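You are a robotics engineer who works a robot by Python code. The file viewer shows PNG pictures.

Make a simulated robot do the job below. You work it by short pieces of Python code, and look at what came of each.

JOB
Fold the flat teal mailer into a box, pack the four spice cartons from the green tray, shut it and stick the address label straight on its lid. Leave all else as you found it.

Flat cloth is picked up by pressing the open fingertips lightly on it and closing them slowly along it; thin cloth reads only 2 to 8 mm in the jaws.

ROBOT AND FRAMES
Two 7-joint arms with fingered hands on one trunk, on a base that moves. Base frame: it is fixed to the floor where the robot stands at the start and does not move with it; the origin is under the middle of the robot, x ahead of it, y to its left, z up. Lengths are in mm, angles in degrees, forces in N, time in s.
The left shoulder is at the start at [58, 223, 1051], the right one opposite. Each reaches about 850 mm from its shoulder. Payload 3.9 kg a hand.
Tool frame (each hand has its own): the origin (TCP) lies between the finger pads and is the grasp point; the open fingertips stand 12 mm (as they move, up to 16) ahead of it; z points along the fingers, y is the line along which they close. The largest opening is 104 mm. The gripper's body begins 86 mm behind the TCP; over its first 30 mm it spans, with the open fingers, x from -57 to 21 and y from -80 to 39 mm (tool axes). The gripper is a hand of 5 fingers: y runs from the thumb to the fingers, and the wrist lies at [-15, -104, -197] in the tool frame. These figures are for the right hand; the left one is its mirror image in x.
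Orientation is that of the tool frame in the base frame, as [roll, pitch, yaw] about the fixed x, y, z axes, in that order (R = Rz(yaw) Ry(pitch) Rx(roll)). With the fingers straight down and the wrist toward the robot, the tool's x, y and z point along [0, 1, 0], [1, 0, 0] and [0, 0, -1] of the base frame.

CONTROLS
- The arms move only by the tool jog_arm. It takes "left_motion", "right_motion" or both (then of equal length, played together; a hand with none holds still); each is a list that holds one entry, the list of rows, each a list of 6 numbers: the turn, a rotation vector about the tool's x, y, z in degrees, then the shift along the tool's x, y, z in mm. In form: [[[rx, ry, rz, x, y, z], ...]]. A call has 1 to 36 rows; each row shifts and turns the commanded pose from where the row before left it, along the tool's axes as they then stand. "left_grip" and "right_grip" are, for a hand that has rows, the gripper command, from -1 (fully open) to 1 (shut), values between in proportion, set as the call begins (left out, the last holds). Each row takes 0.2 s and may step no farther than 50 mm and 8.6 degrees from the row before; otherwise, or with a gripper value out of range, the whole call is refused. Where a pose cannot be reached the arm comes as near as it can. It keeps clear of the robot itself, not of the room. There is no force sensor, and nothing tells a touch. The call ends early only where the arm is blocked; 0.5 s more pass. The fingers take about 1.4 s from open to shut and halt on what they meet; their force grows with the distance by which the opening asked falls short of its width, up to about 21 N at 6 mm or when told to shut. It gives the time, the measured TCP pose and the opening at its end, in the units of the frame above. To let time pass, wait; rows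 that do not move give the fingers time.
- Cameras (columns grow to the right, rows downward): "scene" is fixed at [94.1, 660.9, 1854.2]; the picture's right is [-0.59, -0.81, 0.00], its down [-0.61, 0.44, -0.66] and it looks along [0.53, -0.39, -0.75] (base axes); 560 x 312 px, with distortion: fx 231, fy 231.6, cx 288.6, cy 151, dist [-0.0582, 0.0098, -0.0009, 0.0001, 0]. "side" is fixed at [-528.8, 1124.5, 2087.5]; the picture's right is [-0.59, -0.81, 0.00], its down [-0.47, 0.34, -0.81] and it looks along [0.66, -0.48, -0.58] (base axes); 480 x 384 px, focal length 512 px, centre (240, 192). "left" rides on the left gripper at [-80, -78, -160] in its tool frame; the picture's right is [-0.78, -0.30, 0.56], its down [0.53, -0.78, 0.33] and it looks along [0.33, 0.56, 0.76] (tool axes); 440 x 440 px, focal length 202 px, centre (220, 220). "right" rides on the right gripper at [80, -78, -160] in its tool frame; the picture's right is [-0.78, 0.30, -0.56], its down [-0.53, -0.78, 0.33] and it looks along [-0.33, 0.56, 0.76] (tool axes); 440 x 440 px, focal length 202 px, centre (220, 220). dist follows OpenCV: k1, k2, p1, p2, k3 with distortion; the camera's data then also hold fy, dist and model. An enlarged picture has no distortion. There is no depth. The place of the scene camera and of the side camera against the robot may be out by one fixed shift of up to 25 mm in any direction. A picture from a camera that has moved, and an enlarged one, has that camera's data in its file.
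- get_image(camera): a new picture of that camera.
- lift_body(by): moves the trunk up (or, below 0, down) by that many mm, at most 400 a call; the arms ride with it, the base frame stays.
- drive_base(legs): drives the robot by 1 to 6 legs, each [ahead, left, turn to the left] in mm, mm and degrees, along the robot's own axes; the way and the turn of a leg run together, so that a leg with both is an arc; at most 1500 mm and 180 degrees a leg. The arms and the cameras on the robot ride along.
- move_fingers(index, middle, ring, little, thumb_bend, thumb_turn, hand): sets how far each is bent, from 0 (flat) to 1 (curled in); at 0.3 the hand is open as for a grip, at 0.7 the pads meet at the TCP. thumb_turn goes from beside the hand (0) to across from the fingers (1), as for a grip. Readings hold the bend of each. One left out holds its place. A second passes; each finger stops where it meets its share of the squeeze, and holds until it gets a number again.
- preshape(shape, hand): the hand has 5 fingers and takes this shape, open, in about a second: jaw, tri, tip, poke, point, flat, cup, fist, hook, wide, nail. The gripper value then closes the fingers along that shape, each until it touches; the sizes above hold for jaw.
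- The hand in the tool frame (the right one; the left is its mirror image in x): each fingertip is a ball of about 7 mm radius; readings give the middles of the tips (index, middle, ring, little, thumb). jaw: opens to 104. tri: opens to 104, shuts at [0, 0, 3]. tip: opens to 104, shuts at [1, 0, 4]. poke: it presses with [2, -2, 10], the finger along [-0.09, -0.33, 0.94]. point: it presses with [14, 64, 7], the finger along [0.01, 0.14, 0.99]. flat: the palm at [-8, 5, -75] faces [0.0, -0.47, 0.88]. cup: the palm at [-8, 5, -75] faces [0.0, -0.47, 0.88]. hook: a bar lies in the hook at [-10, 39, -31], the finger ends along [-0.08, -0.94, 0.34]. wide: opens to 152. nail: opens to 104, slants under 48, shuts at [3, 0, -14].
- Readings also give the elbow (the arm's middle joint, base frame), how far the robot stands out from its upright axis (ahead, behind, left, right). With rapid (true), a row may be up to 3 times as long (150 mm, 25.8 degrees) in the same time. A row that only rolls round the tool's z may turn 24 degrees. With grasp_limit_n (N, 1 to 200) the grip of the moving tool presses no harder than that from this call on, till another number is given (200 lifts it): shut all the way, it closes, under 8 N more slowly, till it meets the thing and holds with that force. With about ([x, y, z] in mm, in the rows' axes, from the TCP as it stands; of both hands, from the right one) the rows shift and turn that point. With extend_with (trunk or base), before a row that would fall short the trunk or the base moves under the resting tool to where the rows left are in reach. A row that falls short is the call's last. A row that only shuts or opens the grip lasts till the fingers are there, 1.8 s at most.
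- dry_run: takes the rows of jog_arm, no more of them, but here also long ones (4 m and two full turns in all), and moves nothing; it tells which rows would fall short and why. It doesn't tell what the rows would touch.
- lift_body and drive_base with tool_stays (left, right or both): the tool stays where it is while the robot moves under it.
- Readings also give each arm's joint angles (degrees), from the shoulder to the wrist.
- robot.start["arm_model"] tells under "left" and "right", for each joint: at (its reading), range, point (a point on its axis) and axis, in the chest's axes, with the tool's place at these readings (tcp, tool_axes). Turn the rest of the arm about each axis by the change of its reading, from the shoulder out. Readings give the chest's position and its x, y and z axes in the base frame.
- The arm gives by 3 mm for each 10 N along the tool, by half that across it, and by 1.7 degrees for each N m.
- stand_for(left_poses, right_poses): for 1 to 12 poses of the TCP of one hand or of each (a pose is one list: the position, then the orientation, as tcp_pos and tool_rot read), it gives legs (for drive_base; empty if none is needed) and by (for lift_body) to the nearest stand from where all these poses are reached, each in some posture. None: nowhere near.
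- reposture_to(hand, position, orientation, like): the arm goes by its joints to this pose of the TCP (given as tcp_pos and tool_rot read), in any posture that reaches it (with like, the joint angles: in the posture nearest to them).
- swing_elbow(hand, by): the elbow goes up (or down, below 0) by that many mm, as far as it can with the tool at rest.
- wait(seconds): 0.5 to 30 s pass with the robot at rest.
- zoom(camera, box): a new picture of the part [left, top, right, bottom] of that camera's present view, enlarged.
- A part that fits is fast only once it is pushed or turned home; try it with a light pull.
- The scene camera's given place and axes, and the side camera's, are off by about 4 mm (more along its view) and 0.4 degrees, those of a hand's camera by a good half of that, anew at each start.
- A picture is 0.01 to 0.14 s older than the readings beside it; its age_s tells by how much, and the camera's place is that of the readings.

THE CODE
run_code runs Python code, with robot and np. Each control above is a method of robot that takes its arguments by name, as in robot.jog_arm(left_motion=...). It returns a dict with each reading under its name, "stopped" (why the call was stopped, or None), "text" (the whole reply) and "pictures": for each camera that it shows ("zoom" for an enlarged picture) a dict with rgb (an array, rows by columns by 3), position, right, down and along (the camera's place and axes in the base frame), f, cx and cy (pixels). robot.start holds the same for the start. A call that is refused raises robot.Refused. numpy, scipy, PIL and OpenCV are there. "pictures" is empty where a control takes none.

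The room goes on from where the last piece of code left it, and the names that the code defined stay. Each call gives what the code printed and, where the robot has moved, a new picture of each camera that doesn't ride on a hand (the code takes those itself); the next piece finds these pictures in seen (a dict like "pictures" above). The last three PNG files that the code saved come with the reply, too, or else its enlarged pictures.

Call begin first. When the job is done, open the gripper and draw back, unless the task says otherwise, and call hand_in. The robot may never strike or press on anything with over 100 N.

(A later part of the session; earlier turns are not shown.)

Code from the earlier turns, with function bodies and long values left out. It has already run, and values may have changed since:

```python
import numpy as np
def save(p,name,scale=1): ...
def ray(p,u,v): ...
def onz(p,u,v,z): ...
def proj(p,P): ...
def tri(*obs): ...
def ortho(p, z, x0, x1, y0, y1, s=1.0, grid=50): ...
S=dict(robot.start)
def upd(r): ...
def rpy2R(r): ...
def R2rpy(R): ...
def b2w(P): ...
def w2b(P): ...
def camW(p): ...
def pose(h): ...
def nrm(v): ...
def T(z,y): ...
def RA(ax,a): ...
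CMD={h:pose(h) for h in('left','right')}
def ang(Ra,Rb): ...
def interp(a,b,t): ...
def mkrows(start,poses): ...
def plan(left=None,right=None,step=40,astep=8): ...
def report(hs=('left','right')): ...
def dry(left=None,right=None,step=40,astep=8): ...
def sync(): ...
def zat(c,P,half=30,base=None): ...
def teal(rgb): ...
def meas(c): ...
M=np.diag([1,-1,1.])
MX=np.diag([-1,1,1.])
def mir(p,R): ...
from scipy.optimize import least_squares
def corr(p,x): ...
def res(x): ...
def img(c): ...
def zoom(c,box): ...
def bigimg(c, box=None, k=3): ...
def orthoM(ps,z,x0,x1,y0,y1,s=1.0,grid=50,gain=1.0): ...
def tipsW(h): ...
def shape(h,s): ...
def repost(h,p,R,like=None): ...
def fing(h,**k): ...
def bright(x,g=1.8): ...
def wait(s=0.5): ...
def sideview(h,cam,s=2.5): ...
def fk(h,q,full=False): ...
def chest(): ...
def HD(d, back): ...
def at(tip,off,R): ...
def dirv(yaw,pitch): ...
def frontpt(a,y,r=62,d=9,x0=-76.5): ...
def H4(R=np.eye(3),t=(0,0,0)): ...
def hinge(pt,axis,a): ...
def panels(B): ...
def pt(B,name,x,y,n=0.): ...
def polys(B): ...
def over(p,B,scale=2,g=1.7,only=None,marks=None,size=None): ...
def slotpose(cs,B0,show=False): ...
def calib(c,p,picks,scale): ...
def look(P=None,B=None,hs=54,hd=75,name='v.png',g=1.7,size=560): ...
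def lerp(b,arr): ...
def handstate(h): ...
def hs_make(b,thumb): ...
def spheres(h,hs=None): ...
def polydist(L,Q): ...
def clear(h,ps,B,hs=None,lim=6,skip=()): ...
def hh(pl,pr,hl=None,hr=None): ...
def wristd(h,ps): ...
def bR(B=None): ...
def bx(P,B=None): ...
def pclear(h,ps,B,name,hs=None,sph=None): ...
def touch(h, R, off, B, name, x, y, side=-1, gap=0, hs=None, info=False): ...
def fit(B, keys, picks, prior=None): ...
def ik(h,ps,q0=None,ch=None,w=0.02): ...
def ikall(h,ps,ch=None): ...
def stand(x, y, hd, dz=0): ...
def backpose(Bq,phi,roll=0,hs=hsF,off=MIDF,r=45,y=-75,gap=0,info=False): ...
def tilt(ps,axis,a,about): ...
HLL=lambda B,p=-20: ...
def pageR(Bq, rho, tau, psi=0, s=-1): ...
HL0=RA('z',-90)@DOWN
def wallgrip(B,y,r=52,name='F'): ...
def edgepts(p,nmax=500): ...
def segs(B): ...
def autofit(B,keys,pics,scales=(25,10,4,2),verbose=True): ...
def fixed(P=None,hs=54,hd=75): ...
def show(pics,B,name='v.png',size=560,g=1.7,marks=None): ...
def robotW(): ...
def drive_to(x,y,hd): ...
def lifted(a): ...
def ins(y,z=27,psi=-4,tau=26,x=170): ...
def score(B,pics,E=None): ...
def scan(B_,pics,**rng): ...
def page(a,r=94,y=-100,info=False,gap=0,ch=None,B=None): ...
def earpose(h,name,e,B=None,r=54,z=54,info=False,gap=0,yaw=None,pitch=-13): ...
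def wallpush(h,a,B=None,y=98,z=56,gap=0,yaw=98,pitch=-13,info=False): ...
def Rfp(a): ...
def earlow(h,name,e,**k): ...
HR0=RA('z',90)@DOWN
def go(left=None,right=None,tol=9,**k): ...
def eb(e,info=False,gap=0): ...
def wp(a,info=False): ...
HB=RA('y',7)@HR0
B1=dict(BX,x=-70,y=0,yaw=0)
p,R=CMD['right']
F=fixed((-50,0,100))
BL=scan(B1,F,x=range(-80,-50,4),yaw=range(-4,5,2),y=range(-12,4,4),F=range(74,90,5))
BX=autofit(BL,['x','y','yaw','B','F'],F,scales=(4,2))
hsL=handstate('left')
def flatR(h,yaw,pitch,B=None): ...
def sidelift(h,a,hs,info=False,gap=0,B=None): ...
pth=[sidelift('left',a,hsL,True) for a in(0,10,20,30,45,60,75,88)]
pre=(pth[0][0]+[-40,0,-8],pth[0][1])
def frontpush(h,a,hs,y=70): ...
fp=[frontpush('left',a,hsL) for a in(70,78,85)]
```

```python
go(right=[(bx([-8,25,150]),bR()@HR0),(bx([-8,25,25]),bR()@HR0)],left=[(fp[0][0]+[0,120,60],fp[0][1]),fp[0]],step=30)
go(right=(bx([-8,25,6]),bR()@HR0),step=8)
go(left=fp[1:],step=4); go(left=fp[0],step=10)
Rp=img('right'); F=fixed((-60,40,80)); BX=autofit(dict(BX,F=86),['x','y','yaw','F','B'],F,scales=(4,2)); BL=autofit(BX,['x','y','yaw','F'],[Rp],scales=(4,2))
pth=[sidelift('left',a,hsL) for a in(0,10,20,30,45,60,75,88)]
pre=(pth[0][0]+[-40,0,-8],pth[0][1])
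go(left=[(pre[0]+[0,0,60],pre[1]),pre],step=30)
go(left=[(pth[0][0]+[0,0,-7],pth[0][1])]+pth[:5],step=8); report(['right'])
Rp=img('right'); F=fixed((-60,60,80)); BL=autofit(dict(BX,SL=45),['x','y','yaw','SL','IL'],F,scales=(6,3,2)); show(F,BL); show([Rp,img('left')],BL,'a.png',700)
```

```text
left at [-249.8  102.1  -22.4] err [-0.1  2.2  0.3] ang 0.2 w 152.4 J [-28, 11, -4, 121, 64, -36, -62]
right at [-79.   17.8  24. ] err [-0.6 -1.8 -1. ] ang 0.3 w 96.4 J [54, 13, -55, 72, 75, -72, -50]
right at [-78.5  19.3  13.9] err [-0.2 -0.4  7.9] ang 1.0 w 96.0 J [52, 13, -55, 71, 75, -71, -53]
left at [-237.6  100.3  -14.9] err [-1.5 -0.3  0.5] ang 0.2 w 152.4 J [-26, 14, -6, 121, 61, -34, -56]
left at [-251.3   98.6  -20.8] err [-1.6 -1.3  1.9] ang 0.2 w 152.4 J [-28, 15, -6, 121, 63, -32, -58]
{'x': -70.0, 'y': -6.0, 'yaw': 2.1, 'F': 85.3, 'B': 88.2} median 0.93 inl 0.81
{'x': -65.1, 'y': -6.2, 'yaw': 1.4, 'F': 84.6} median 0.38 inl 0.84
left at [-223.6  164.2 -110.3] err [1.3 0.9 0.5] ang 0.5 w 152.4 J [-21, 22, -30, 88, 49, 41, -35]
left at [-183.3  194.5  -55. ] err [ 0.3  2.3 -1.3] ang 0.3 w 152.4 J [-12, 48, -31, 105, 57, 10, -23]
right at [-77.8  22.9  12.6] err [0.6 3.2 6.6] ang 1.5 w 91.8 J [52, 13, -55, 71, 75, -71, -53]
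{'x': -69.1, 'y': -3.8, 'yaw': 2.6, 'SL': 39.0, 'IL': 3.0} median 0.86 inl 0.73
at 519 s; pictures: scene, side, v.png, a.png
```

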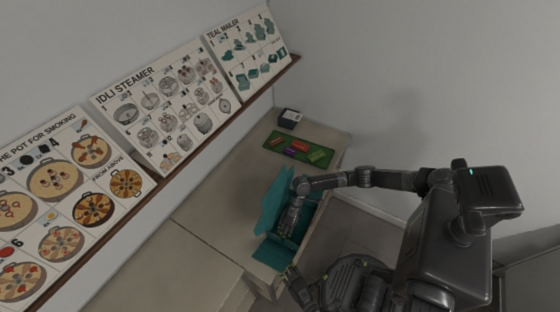

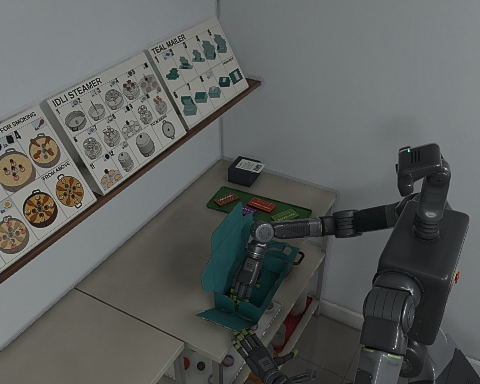

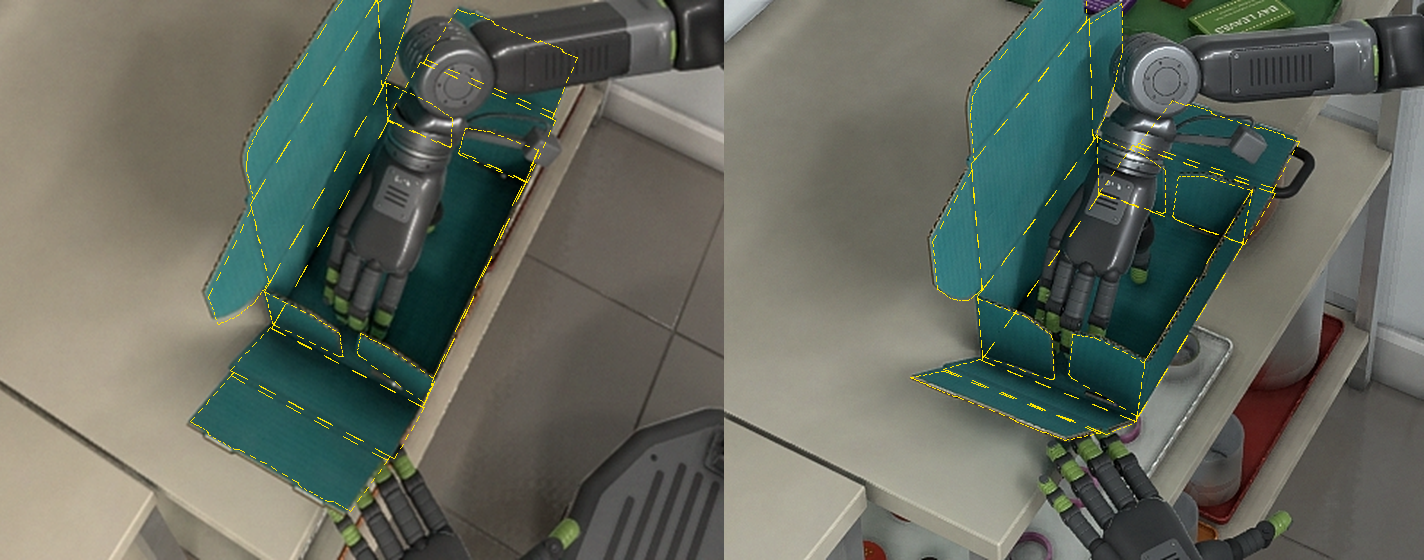

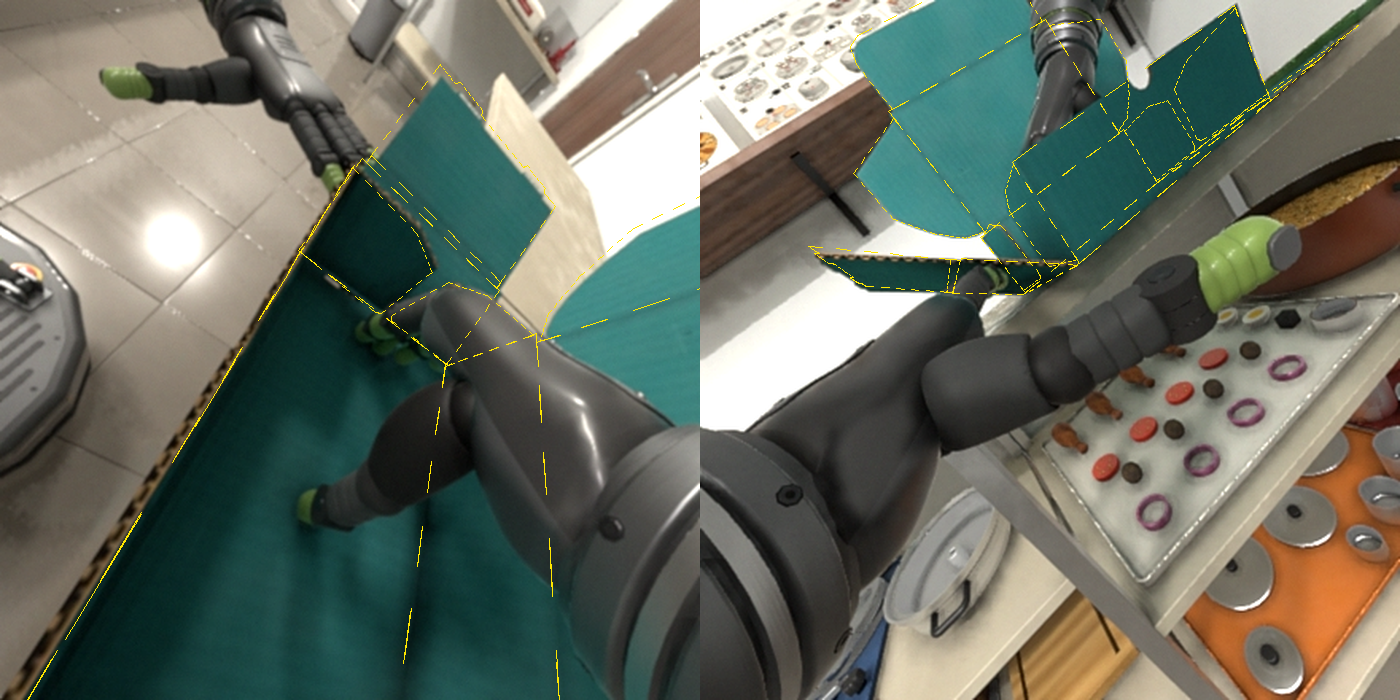

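```python
BX.update(x=-69,y=-4.5,yaw=2.4)
pth=[sidelift('left',a,hsL) for a in(55,65,75,84,91)]
go(left=pth,step=8); report(['right'])
Rp=img('right'); F=fixed((-60,60,80)); BL=autofit(dict(BX,SL=86),['x','y','yaw','SL','IL','B','F'],F,scales=(6,3,2)); show(F,BL); show([Rp,img('left')],BL,'a.png',700)
go(left=[sidelift('left',a,hsL) for a in(75,60,45)],step=12)
p,R=CMD['left']; go(left=(p+[-50,40,10],R),step=25)
Rp=img('right'); F=fixed((-60,60,80)); BL=autofit(scan(BL,F,SL=range(40,70,4)),['x','y','yaw','SL','IL','B','F'],F,scales=(6,3,2)); show(F,BL,'b.png')
```

```text
left at [-170.   185.5   -9.9] err [ 2.   0.6 -1.3] ang 0.4 w 154.2 J [36, 68, -79, 109, 45, 7, 9]
right at [-77.4  20.6  13.3] err [1.  1.  7.3] ang 1.4 w 98.0 J [52, 13, -55, 71, 75, -71, -53]
{'x': -66.2, 'y': -5.6, 'yaw': 2.7, 'SL': 106.6, 'IL': -29.7, 'B': 88.5, 'F': 80.5} median 0.83 inl 0.78
left at [-183.9  192.1  -52.3] err [-0.2 -1.1  1.4] ang 0.4 w 151.7 J [-12, 48, -30, 105, 56, 10, -22]
left at [-233.5  233.2  -43.7] err [ 0.2  0.  -0. ] ang 0.4 w 151.7 J [-22, 59, -30, 109, 58, 22, -20]
{'x': -65.8, 'y': -5.3, 'yaw': 2.7, 'SL': 50.5, 'IL': -105.1, 'B': 88.6, 'F': 79.9} median 0.97 inl 0.69
at 529 s; pictures: scene, side, v.png, a.png, b.png
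```

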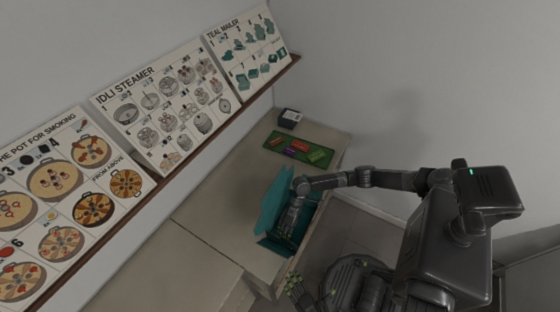

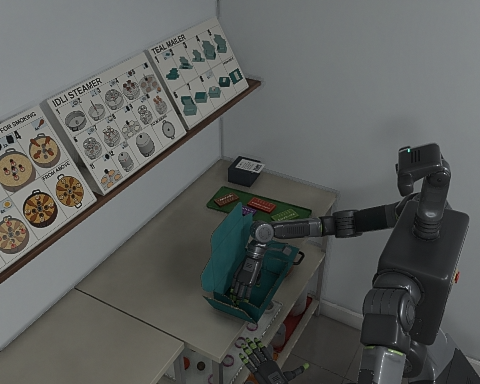

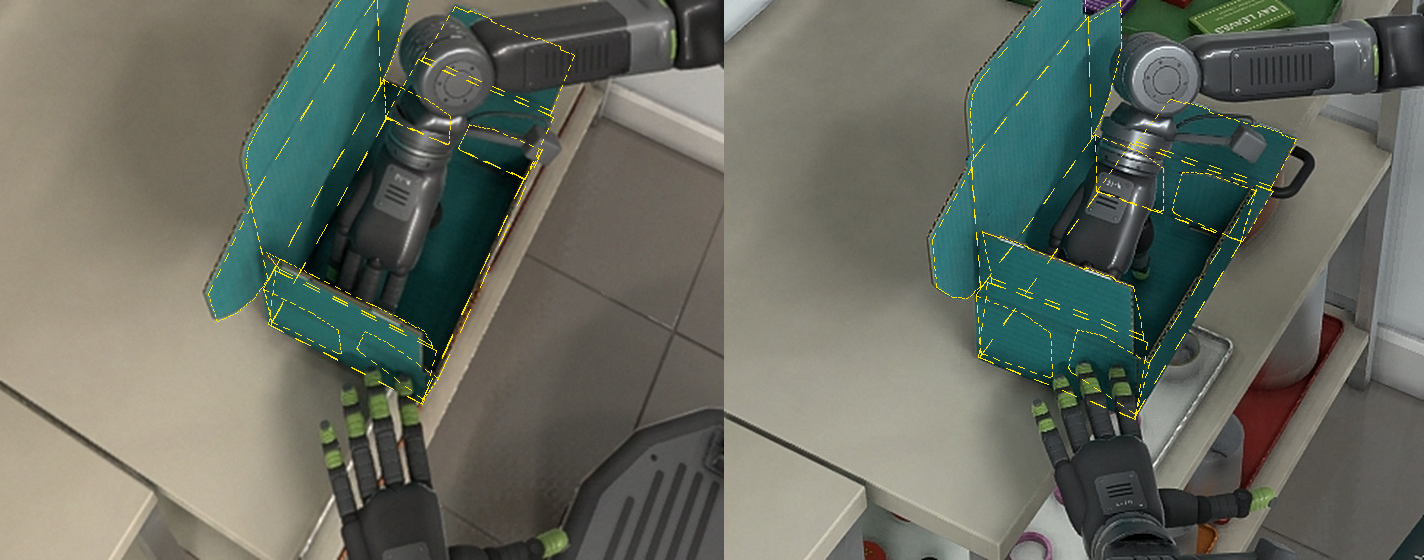

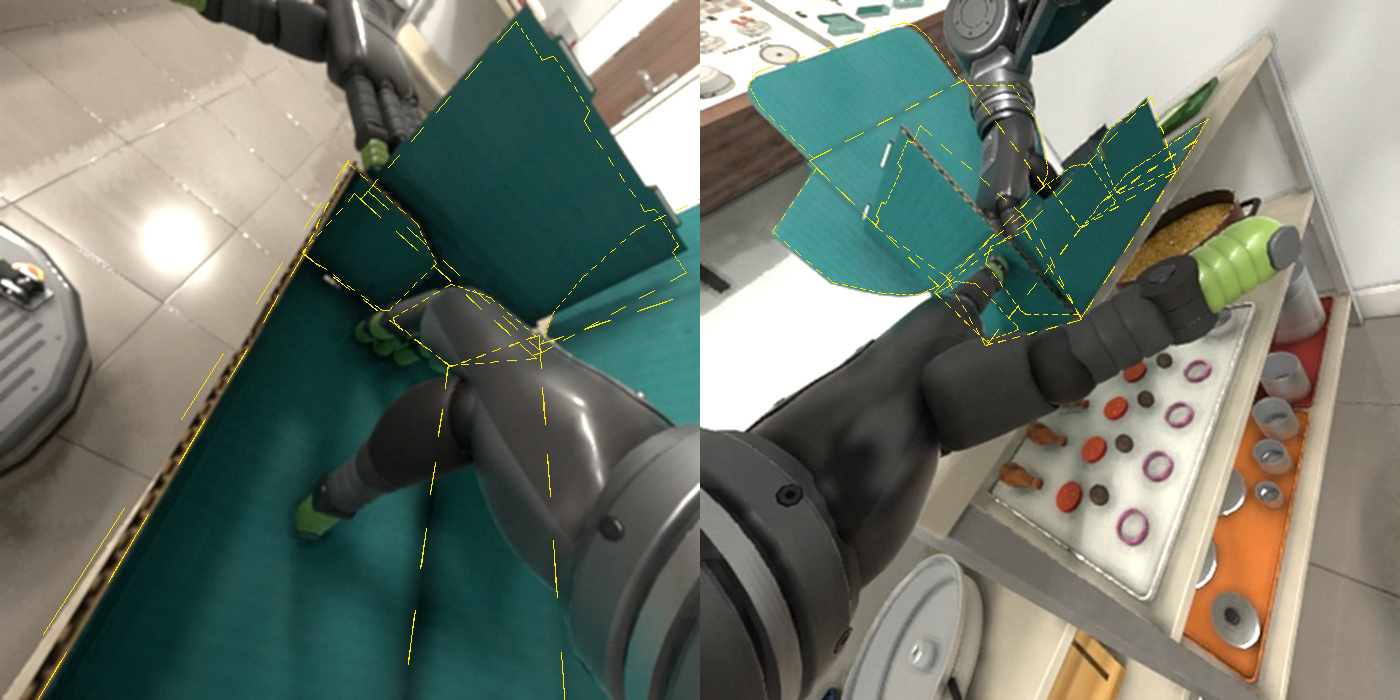

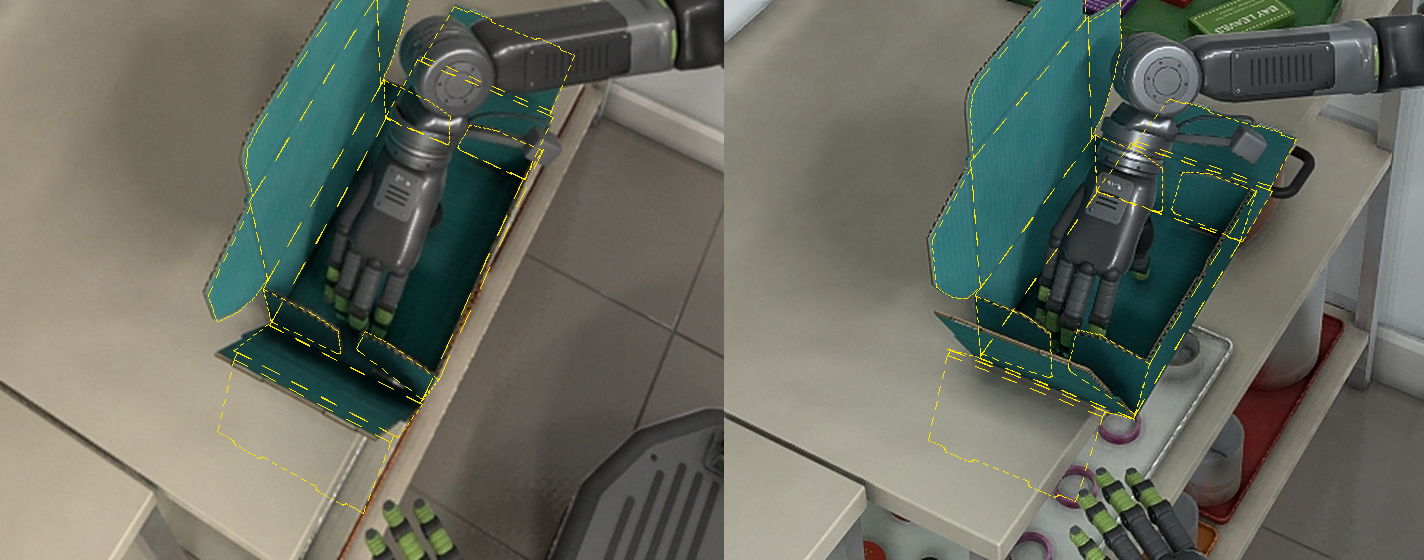

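```python
def autofit(B,keys,pics,scales=(5,3,2),verbose=True,lim=10):
    E=[edgepts(p) for p in pics]; B=dict(B); v0=np.array([B.get(k,0.) for k in keys],float); v=v0.copy()
    def dists(v):
        Bq=dict(B);Bq.update(zip(keys,v)); A,C=segs(Bq); o=[]
        for p,P in zip(pics,E):
            a,c=proj(p,A),proj(p,C); ok=(a[:,0]>-9e3)&(c[:,0]>-9e3); a,c=a[ok],c[ok]; d=c-a; t=np.clip(((P[:,None]-a)*d).sum(-1)/((d*d).sum(-1)+1e-9),0,1)
            o.append(np.linalg.norm(P[:,None]-a-t[...,None]*d,axis=-1).min(1))
        return np.concatenate(o)
    for sc in scales:
        v=v0+least_squares(lambda x:np.r_[dists(x+v0),x*0.1],v-v0+1e-3,loss='cauchy',f_scale=sc,max_nfev=25,bounds=(-lim-0.01,lim+0.01)).x*0.999
    d=dists(v); B.update(zip(keys,[round(float(x),1) for x in v]))
    if verbose: print({k:B[k] for k in keys},'median %.2f inl %.2f'%(np.median(d),(d<2).mean()))
    return B
BX.update(x=-66,y=-5.3,yaw=2.7,F=85,IL=0)
BX=autofit(scan(BX,F+[Rp],SL=range(44,70,3)),['x','y','yaw','SL','IL','F','B'],F+[Rp]); show(F,BX); show([Rp],BX,'a.png',700)
def jawhs(g):
    w=7+26*(1-g); b=np.interp(w,[7,33,59],[0.7,0.5,0.3]); return hs_make(b,[0,-w,2.5]),w
def jawR(h,th,B=None):
    R=RA('x',-th)@HL0
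    return bR(B)@(R if h=='left' else M@R@MX)
def rollpose(h,Sa,I,ri=52,ht=36,x=-6,th=None,g=None,info=False,B=None):
    n='L' if h=='left' else 'R'; s=1 if h=='left' else -1
    Bq=dict(B or BX); Bq['S'+n]=Sa; Bq['I'+n]=I
    Pf=pt(Bq,'I'+n,x,s*(204.5+ri),-8.5)
    if th is None:
        Pt=pt(Bq,'S'+n,x,s*(120.3+ht-2),-8.8); d=Pf-Pt; w=np.linalg.norm(d)/2; g=1-(w-7)/26
        th=np.degrees(np.arcsin(d[2]/2/w))
    hs,w=jawhs(g); R=jawR(h,th,Bq); ps=at(Pf,[0,w,3.5],R)
    if info: print(Sa,I,'th %.0f g %.2f'%(th,g),ps[0],clear(h,ps,Bq,hs,lim=4),ik(h,ps,[50,50,-50,95,100,-60,-50])[0])
    return ps,g
for Sa,I,th in((55,0,72),(70,0,66),(90,0,55),(90,30,52),(90,55,48)): rollpose('left',Sa,I,th=th,g=-1,info=True)
for I in(70,80,90,105,120,135,150,165,180): rollpose('left',90,I,info=True)
```

```text
{'x': -65.1, 'y': -8.4, 'yaw': 2.4, 'SL': 55.2, 'IL': 10.0, 'F': 84.4, 'B': 88.7} median 1.11 inl 0.68
55 0 th 72 g -1.00 [-80.6 218.1  53.7] {'table:wrist': -34.0, 'table:thumb': -9.0, 'IL:middle': -0.0, 'IL:index': 1.0, 'IL:ring': 2.0} [  48.6   23.   -29.7   10.9  141.6 -113.  -117.6]
70 0 th 66 g -1.00 [-79.6 193.2  74.6] {'IL:middle': -0.0, 'IL:index': 1.0, 'IL:ring': 3.0} [  39.    18.2    5.1   35.4  110.6 -108.5 -101.8]
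90 0 th 55 g -1.00 [-78.  156.7  91.9] {'IL:middle': -0.0, 'IL:index': 1.0, 'IL:ring': 3.0} [ 33.5  21.8  -6.5  57.6 113.9 -94.  -90.9]
90 30 th 52 g -1.00 [-76.9 130.4  90.9] {'IL:middle': -0.0, 'IL:index': 1.0, 'IL:ring': 4.0} [ 33.   21.5 -10.1  62.3 112.5 -89.2 -88.5]
90 55 th 48 g -1.00 [-76.2 113.1  80.8] {'IL:middle': -0.0, 'IL:index': 1.0, 'IL:ring': 4.0} [ 33.1  21.7 -13.9  64.6 110.4 -85.4 -87.3]
90 70 th 52 g -0.55 [-75.4  94.   75.6] {'IL:index': -0.0, 'IL:middle': -0.0, 'SL:thumb': 1.0, 'IL:ring': 3.0} [ 32.6  18.1 -12.1  61.6 110.7 -86.  -90.1]
90 80 th 47 g -0.48 [-75.3  91.7  71.5] {'IL:index': -0.0, 'IL:middle': -0.0, 'SL:thumb': 1.0, 'IL:ring': 3.0} [ 33.1  20.3 -16.1  65.1 108.8 -82.7 -87.2]
90 90 th 41 g -0.39 [-75.2  90.1  67.1] {'IL:index': -1.0, 'IL:middle': -0.0, 'SL:thumb': 1.0, 'IL:ring': 3.0} [ 34.1  22.5 -20.4  68.2 106.6 -79.6 -84. ]
90 105 th 33 g -0.24 [-75.2  89.3  60.2] {'IL:index': -1.0, 'IL:middle': -0.0, 'SL:thumb': 1.0, 'IL:ring': 3.0} [ 36.6  25.8 -27.3  72.1 103.1 -75.6 -78.6]
90 120 th 24 g -0.07 [-75.2  90.2  53.5] {'IL:index': -1.0, 'IL:middle': -1.0, 'SL:thumb': 0.0, 'IL:ring': 3.0} [ 40.3  28.9 -35.2  75.4  99.4 -72.2 -72.6]
90 135 th 15 g 0.13 [-75.3  92.7  47.2] {'IL:index': -1.0, 'SL:thumb': 0.0, 'IL:middle': -0.0, 'IL:ring': 2.0} [ 45.3  31.2 -43.8  77.9  95.1 -70.  -65.8]
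90 150 th 6 g 0.34 [-75.5  96.7  42. ] {'SL:thumb': 0.0, 'IL:index': -0.0, 'IL:middle': -0.0, 'IL:ring': 2.0} [ 51.3  32.4 -53.   79.7  90.4 -69.2 -58.3]
90 165 th -5 g 0.57 [-75.7 101.9  38. ] {'SL:thumb': -0.0, 'IL:index': -0.0, 'IL:middle': -0.0, 'IL:ring': 2.0} [ 57.8  31.7 -61.9  80.6  84.5 -71.  -50.2]
90 180 th -19 g 0.80 [-76.  107.6  35.4] {'eFL:index': -5.0, 'SL:thumb': -0.0, 'IL:index': -0.0, 'IL:middle': -0.0, 'eBL:middle': 2.0, 'IL:ring': 2.0} [ 64.7  28.1 -71.3  79.8  77.7 -76.3 -41.5]
at 529 s; pictures: v.png, a.png
```

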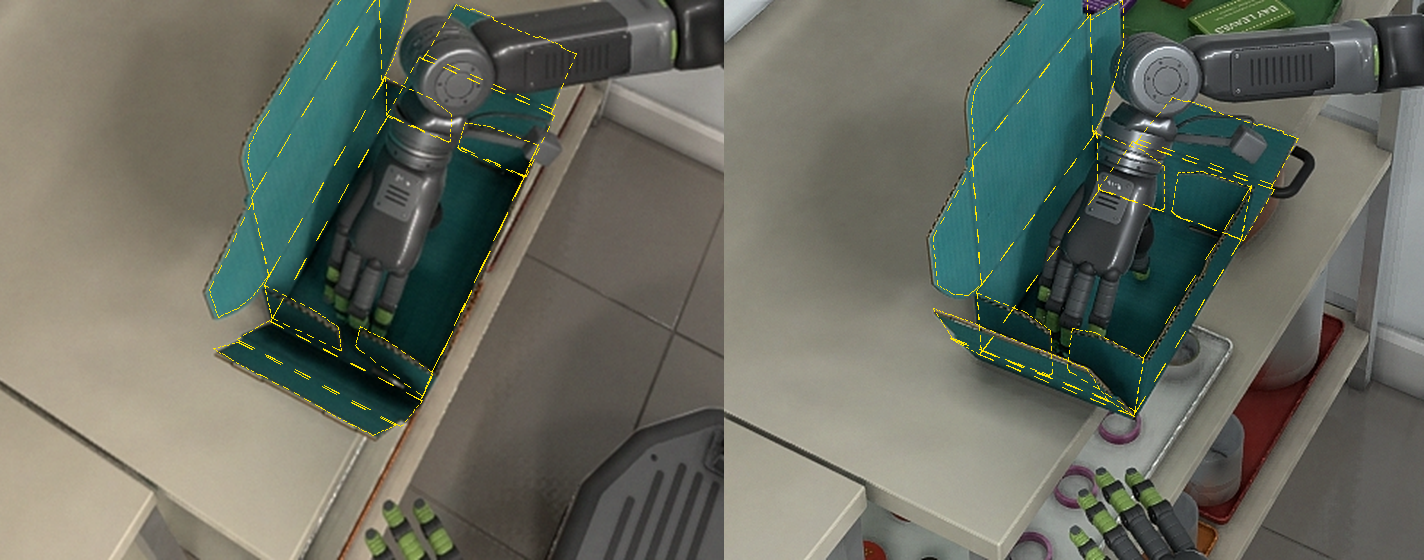

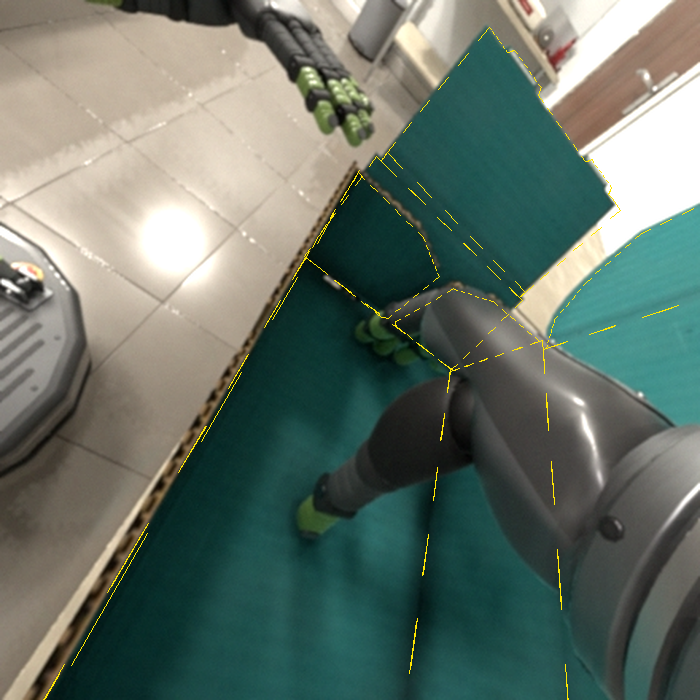

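```python
BX.update(x=-66,y=-5.5,yaw=2.6,SL=60,IL=0,F=85,B=88.5)
go(right=(bx([-8,25,24]),bR()@HR0),step=8,quiet=True)
go(right=(bx([-8,-55,24]),bR()@HR0),rg=0,step=12); wait(0.5)
go(right=(bx([-8,-55,6]),bR()@HR0),step=8)
p,R=CMD['left']; go(left=(p+[30,60,120],R),step=40)
shape('left','jaw')
def rp(h,Sa,I,**k):
    if I<62: return rollpose(h,Sa,I,th=float(np.interp(I,[0,60],[53,49])),g=-1,ri=52,**k)
    return rollpose(h,Sa,I,ri=51,ht=float(np.interp(I,[90,150,180],[36,34,29])),**k)
st=rp('left',58,0,info=True)[0]; pre=(st[0]+[0,30,8],st[1])
pth=[rp('left',a,i)[0] for a,i in((58,0),(68,0),(78,0),(86,4),(90,15),(90,30),(90,45),(90,60))]
print(dry(left=[(pre[0]+[-60,20,30],pre[1]),pre]+pth))
for a_,b_ in((CMD['left'],(pre[0]+[-60,20,30],pre[1])),): print([clear('left',interp(a_,b_,t),BX,lim=8) for t in np.linspace(0,1,6)])
```

```text
right at [-70.6 -61.7  25.8] err [ 0.9 -0.9  1.8] ang 0.3 w 51.6 J [52, 22, -51, 75, 80, -76, -58]
right at [-71.1 -61.3  15.2] err [ 0.4 -0.5  9.2] ang 0.2 w 52.4 J [51, 22, -51, 74, 79, -75, -59]
!! large error right
left at [-206.5  291.2   75.7] err [-2.8 -1.9 -0.6] ang 0.4 w 151.7 J [-55, 83, 8, 122, 77, 26, -18]
58 0 th 53 g -1.00 [-82.8 232.   68. ] {'IL:middle': -0.0, 'IL:index': 1.0, 'IL:ring': 1.0} [  37.9   26.    -3.7   43.4  111.3 -103.7  -98.5]
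every row is in reach
left fingertips at the last pose, as now bent (base frame): [[421.0, 415.0, 900.0], [438.0, 420.0, 902.0], [451.0, 431.0, 905.0], [458.0, 454.0, 917.0], [385.0, 486.0, 811.0]]
[{}, {}, {}, {}, {}, {}]
at 537 s; pictures: scene, side
```

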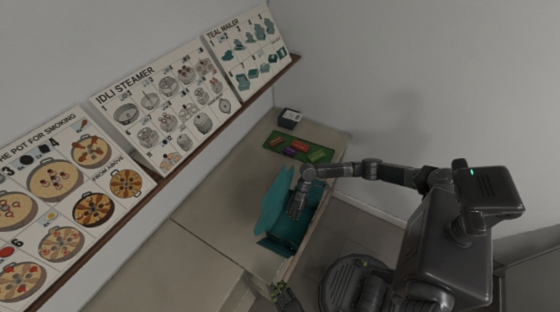

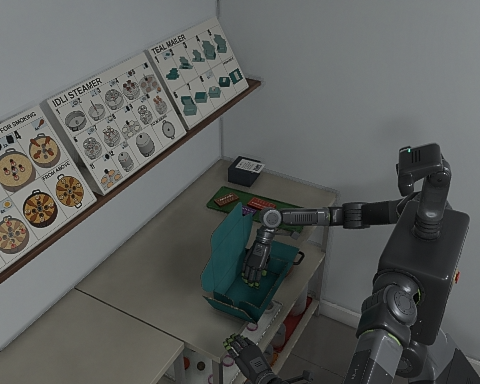

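```python
go(right=(bx([-8,-55,8]),bR()@HR0),step=8)
if go(left=[(pre[0]+[-60,20,30],pre[1]),pre],step=30):
    go(left=pth[:7],step=8); report(['right'])
Rp=img('right'); Lp=img('left'); F=fixed((-60,60,80))
BL=autofit(scan(dict(BX,SL=90),F+[Rp,Lp],SL=range(80,98,3),IL=range(20,60,5)),['x','y','yaw','SL','IL','F','B'],F+[Rp,Lp],lim=6); show(F,BL); show([Rp,Lp],BL,'a.png',700)
```

```text
right at [-70.9 -61.9  15.6] err [ 0.6 -1.1  7.6] ang 0.2 w 51.5 J [52, 22, -52, 74, 80, -74, -59]
left at [-83.  261.6  75.9] err [-0.2 -0.4 -0.1] ang 0.2 w 98.1 J [46, 42, -48, 42, -30, 95, 71]
left at [-77.6 122.9  85.1] err [ 0.2  0.9 -0.5] ang 0.4 w 98.1 J [44, 39, -50, 66, -34, 70, 79]
right at [-69.9 -59.9  14.2] err [1.6 0.9 6.2] ang 0.2 w 49.8 J [52, 22, -52, 74, 80, -74, -58]
{'x': -65.0, 'y': -4.6, 'yaw': 3.2, 'SL': 88.7, 'IL': 47.7, 'F': 83.2, 'B': 88.5} median 1.10 inl 0.75
at 545 s; pictures: scene, side, v.png, a.png
```

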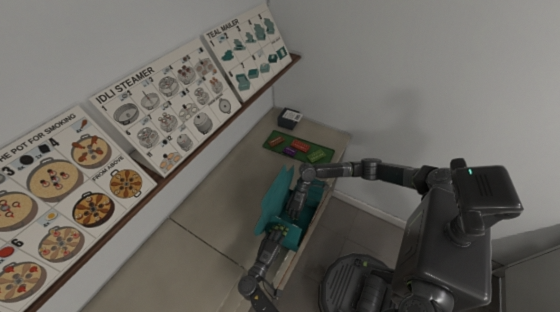

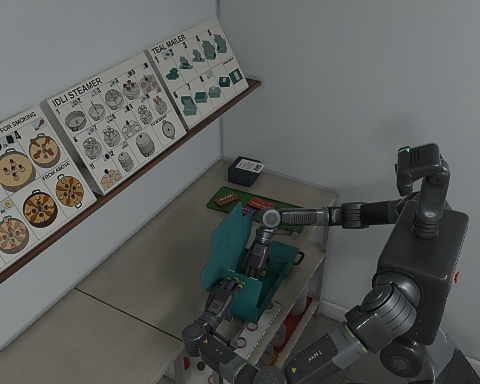

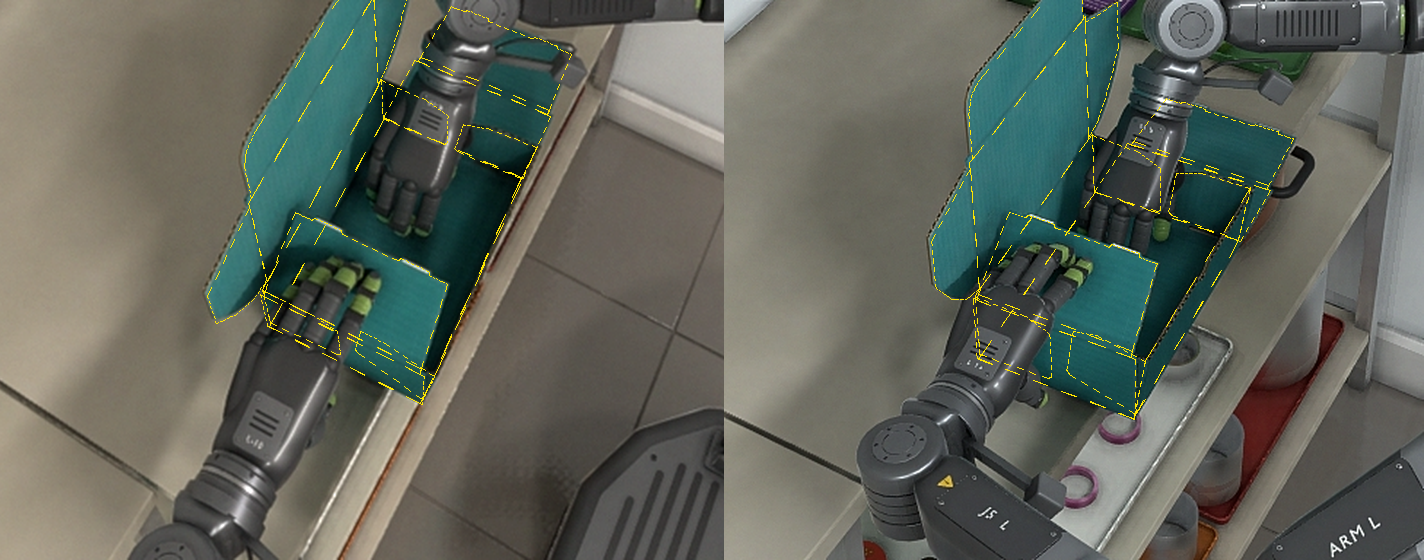

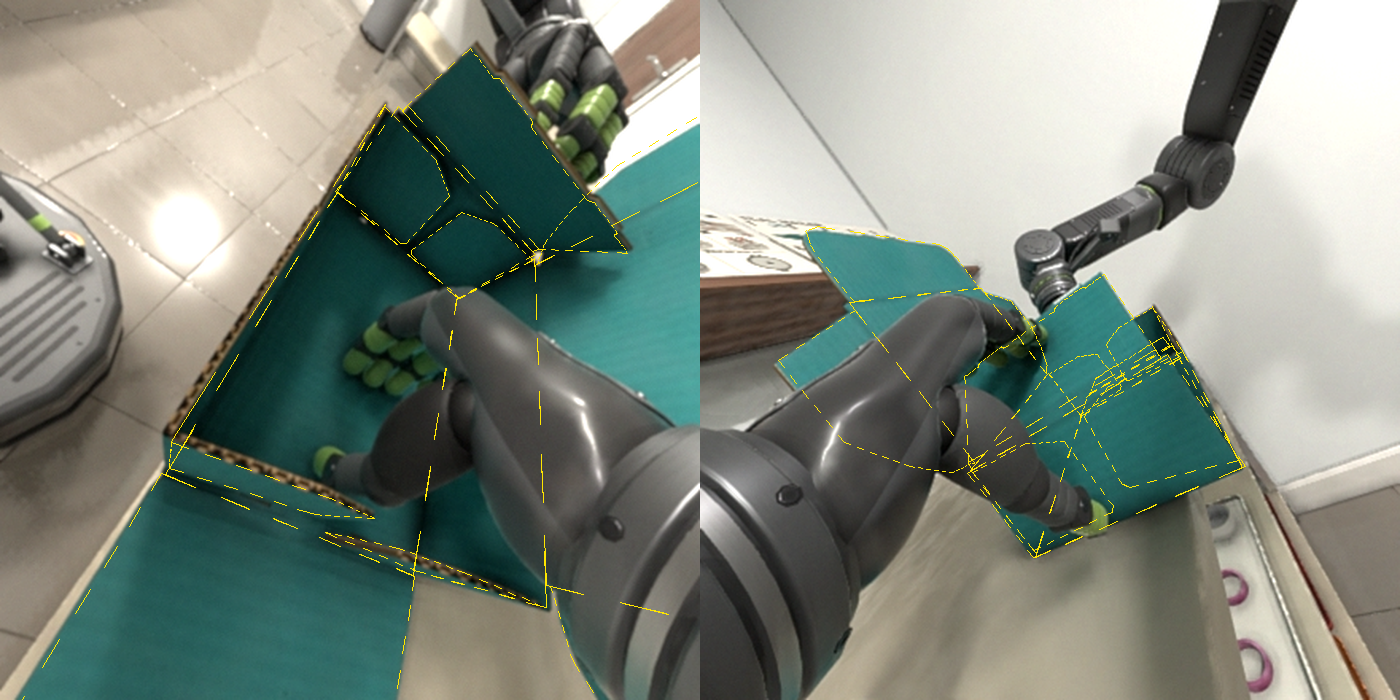

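```python
BX.update(x=-65.3,y=-5,yaw=3.0)
def rollstep(h,I,Sa=90,dg=0):
    ps,g=rp(h,Sa,I); k={h:ps,('lg' if h=='left' else 'rg'):float(np.clip(g+dg,-1,1))}
    ok=go(step=5,quiet=True,**k); t=np.array(S[h+'_fingertips'])
    print(I,'g %.2f'%g,'err',pose(h)[0]-CMD[h][0],'tips y',t[:,1],'want %.0f'%(7+26*(1-g))); return ok
go(left=rp('left',90,60)[0],step=6)
for I in(70,80,90,100,110,120): rollstep('left',I)
report()
Rp=img('right'); Lp=img('left'); F=fixed((-60,60,80))
BL=autofit(scan(dict(BX,SL=90),F+[Rp,Lp],SL=range(80,98,3),IL=range(100,135,5)),['x','y','yaw','SL','IL','F','B'],F+[Rp,Lp],lim=6); show(F,BL); show([Rp,Lp],BL,'a.png',700)
```

```text
left at [-77.1 111.4  77.4] err [ 0.4 -1.   0.9] ang 0.5 w 98.1 J [44, 38, -51, 66, -35, 69, 79]
70 g -0.54 err [ 0.6  0.9 -0.4] tips y [ 46.1  46.9  47.9  44.6 -46.6] want 47
80 g -0.46 err [0.6 0.6 0.8] tips y [ 44.8  46.2  46.2  42.7 -45.6] want 45
90 g -0.38 err [ 1.1 -0.6 -0.5] tips y [ 42.6  43.   42.6  41.9 -43.9] want 43
100 g -0.29 err [-0.4 -0.3  0.1] tips y [ 37.9  37.8  34.6  35.3 -39.5] want 40
110 g -0.18 err [-0.4 -0.1  0.9] tips y [ 37.3  37.8  32.8  35.3 -38.9] want 38
120 g -0.06 err [0.1 0.6 0.3] tips y [ 33.8  33.5  32.8  32.5 -34.8] want 35
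left at [-76.4  94.6  53.5] err [0.1 0.6 0.3] ang 0.1 w 53.3 J [55, 41, -66, 77, -54, 55, 100]
right at [-69.9 -60.1  14.2] err [1.6 0.7 6.2] ang 0.2 w 50.0 J [52, 22, -53, 74, 80, -74, -58]
{'x': -64.3, 'y': -4.3, 'yaw': 3.1, 'SL': 91.6, 'IL': 119.0, 'F': 83.0, 'B': 88.7} median 1.08 inl 0.77
at 553 s; pictures: scene, side, v.png, a.png
```

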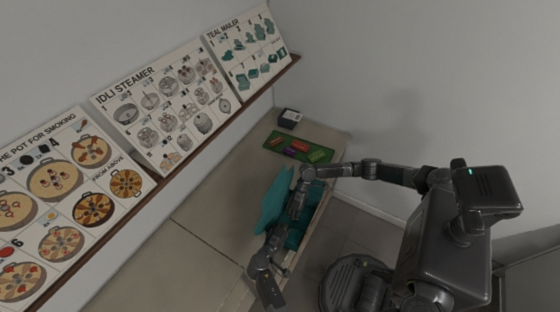

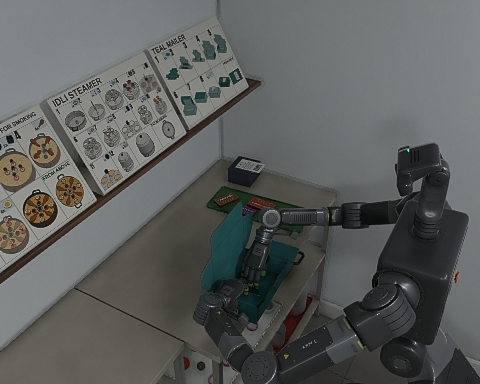

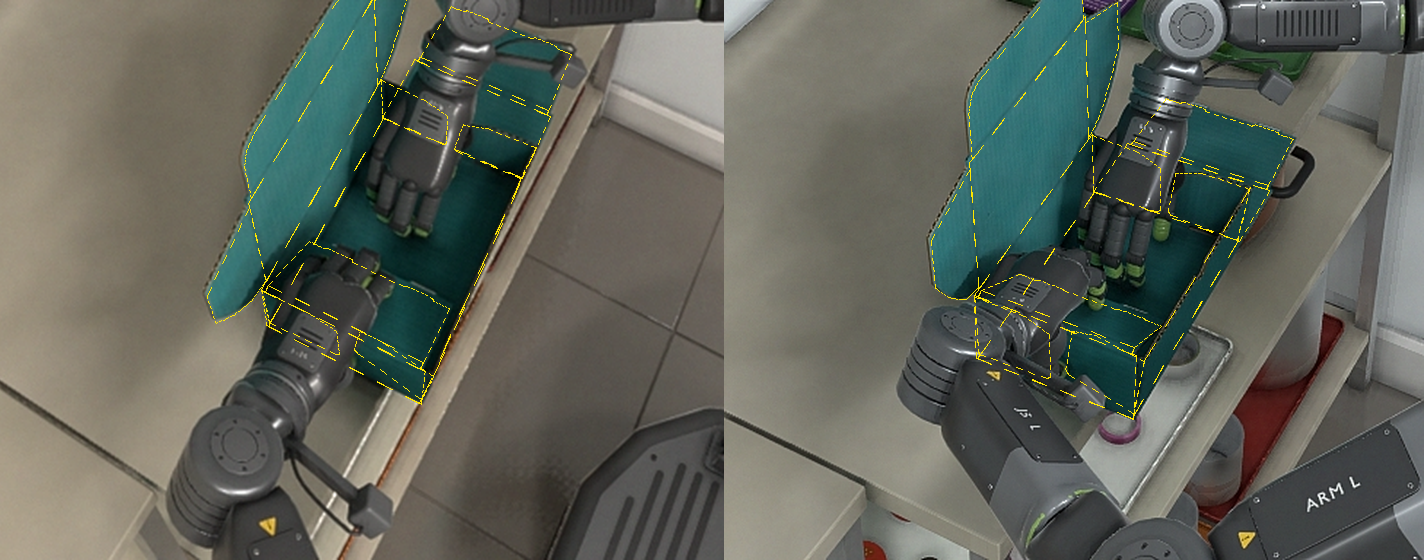

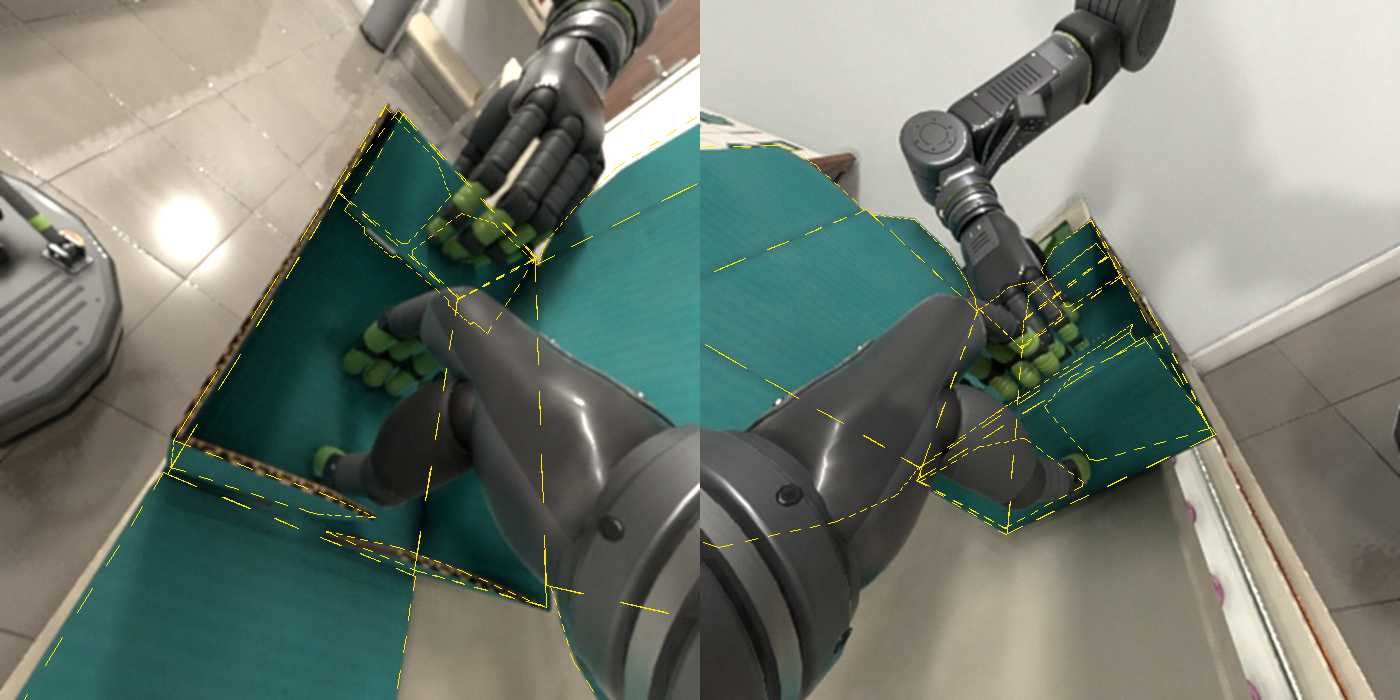

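```python
BX.update(x=-64.8,y=-4.7,yaw=3.0)
for I in(130,140,150,160): rollstep('left',I)
report()
Rp=img('right'); Lp=img('left'); F=fixed((-60,60,80)); Rz=zat('right',bx([-40,105,15]),45)
BL=autofit(dict(BX,SL=90,IL=160),['x','y','yaw','SL','IL','F','B'],F+[Rp,Lp],lim=6); show(F,BL); save(np.hstack([over(Rp,BL,size=700),over(Rz,None,size=700,g=2.5)]),'a.png')
```

```text
130 g 0.06 err [ 0.6 -1.5  0.2] tips y [ 30.7  30.7  32.8  28.  -30.6] want 31
140 g 0.20 err [ 1.2 -0.1 -0.8] tips y [ 27.   28.6  32.8  26.2 -27.1] want 28
150 g 0.34 err [1.2 1.2 0.1] tips y [ 22.1  22.4  30.5  23.2 -21.8] want 24
160 g 0.49 err [1.2 1.5 0.4] tips y [ 16.9  17.7  25.9  18.8 -16.1] want 20
left at [-75.3 105.7  38.2] err [1.2 1.5 0.4] ang 0.3 w 26.6 J [66, 39, -79, 82, -73, 54, 120]
right at [-69.9 -60.   14.2] err [1.6 0.8 6.2] ang 0.2 w 50.4 J [52, 22, -52, 74, 80, -74, -58]
{'x': -61.6, 'y': -3.6, 'yaw': 2.2, 'SL': 95.1, 'IL': 154.0, 'F': 81.0, 'B': 89.4} median 1.36 inl 0.65
at 556 s; pictures: scene, side, v.png, a.png
```

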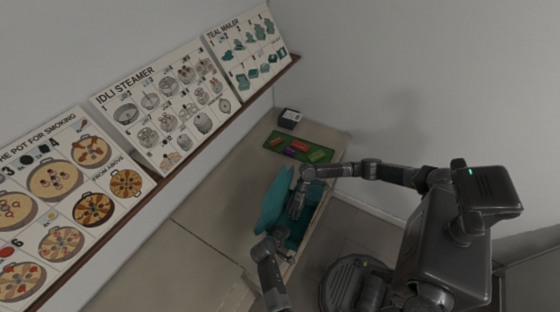

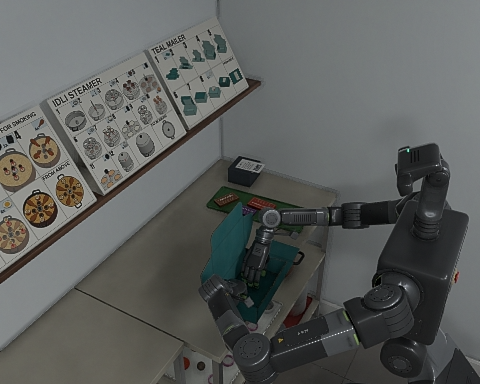

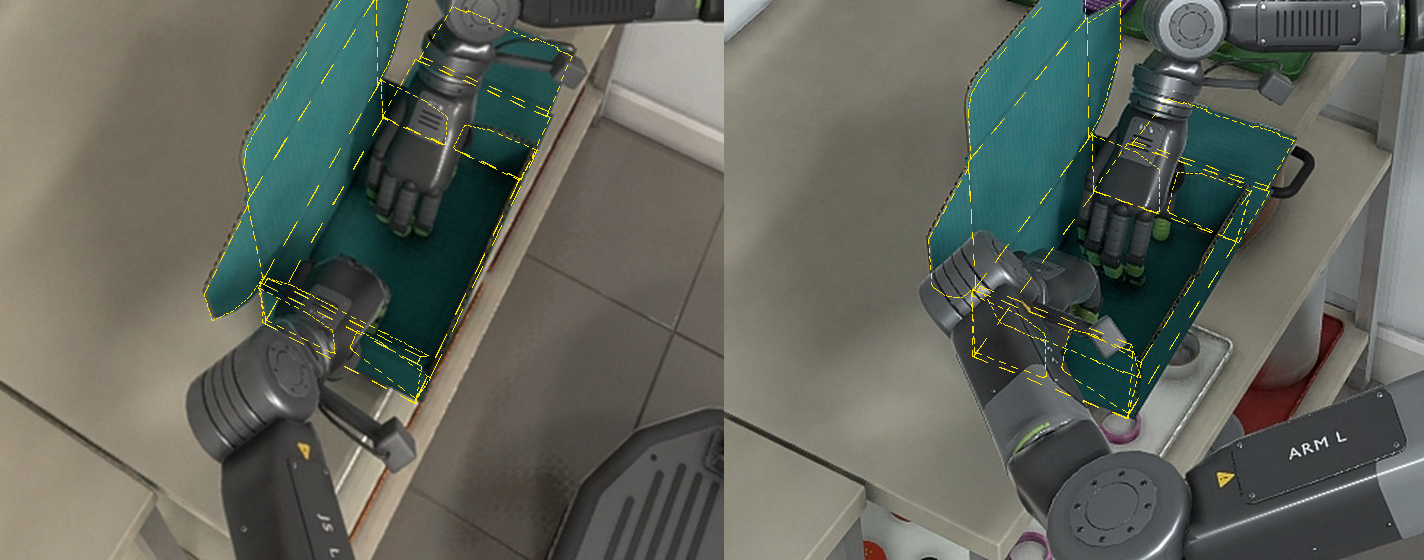

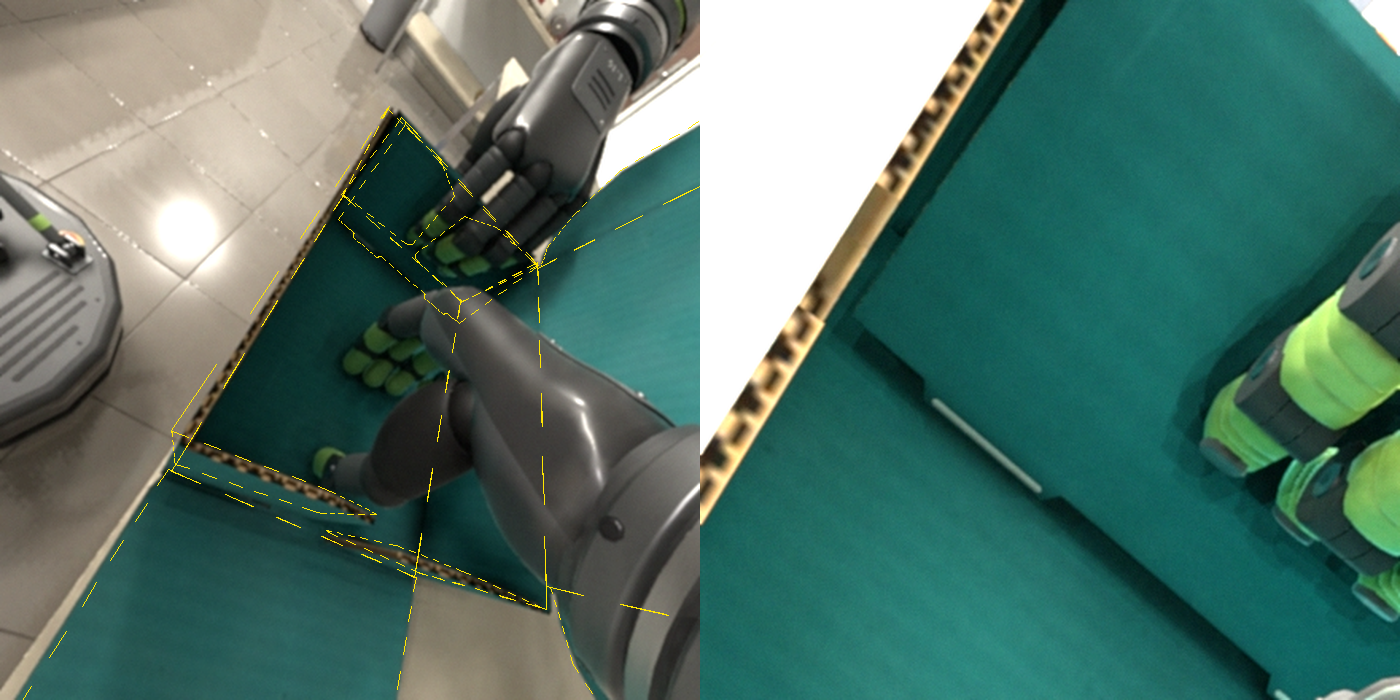

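```python
BX.update(x=-64.5,y=-4.5,yaw=2.9)
t=[]
for I in(168,175,180):
    rollstep('left',I); t.append(over(zat('right',bx([-40,105,15]),45),None,size=480,g=2.5))
go(left=CMD['left'],lg=1); wait(0.5); print(S['left_fingertips'],S['left_grip_width']); t.append(over(zat('right',bx([-40,105,15]),45),None,size=480,g=2.5))
save(np.vstack([np.hstack(t[:2]),np.hstack(t[2:])]),'a.png')
Rp=img('right'); Lp=img('left'); save(np.hstack([over(Rp,None,size=700),over(Lp,None,size=700)]),'b.png')
```

```text
168 g 0.62 err [ 0.6 -1.4  3.1] tips y [ 18.1  17.6  20.7  16.4 -15.4] want 17
175 g 0.74 err [ 1.1 -5.4  5.1] tips y [ 16.8  17.7  17.   14.7 -15.4] want 14
!! large error left
180 g 0.82 err [ 1.1 -7.2  6.3] tips y [ 16.8  17.9  17.   14.7 -15.4] want 12
left at [-75.4 105.4  38.9] err [ 1.  -7.1  6.3] ang 0.8 w 19.8 J [69, 39, -82, 82, -76, 56, 124]
!! large error left
[[-6.2, 16.8, 3.0], [11.7, 17.9, 4.4], [27.4, 17.0, 0.2], [43.4, 14.7, -12.2], [0.8, -15.4, 2.9]] 19.6
at 559 s; pictures: scene, side, a.png, b.png
```

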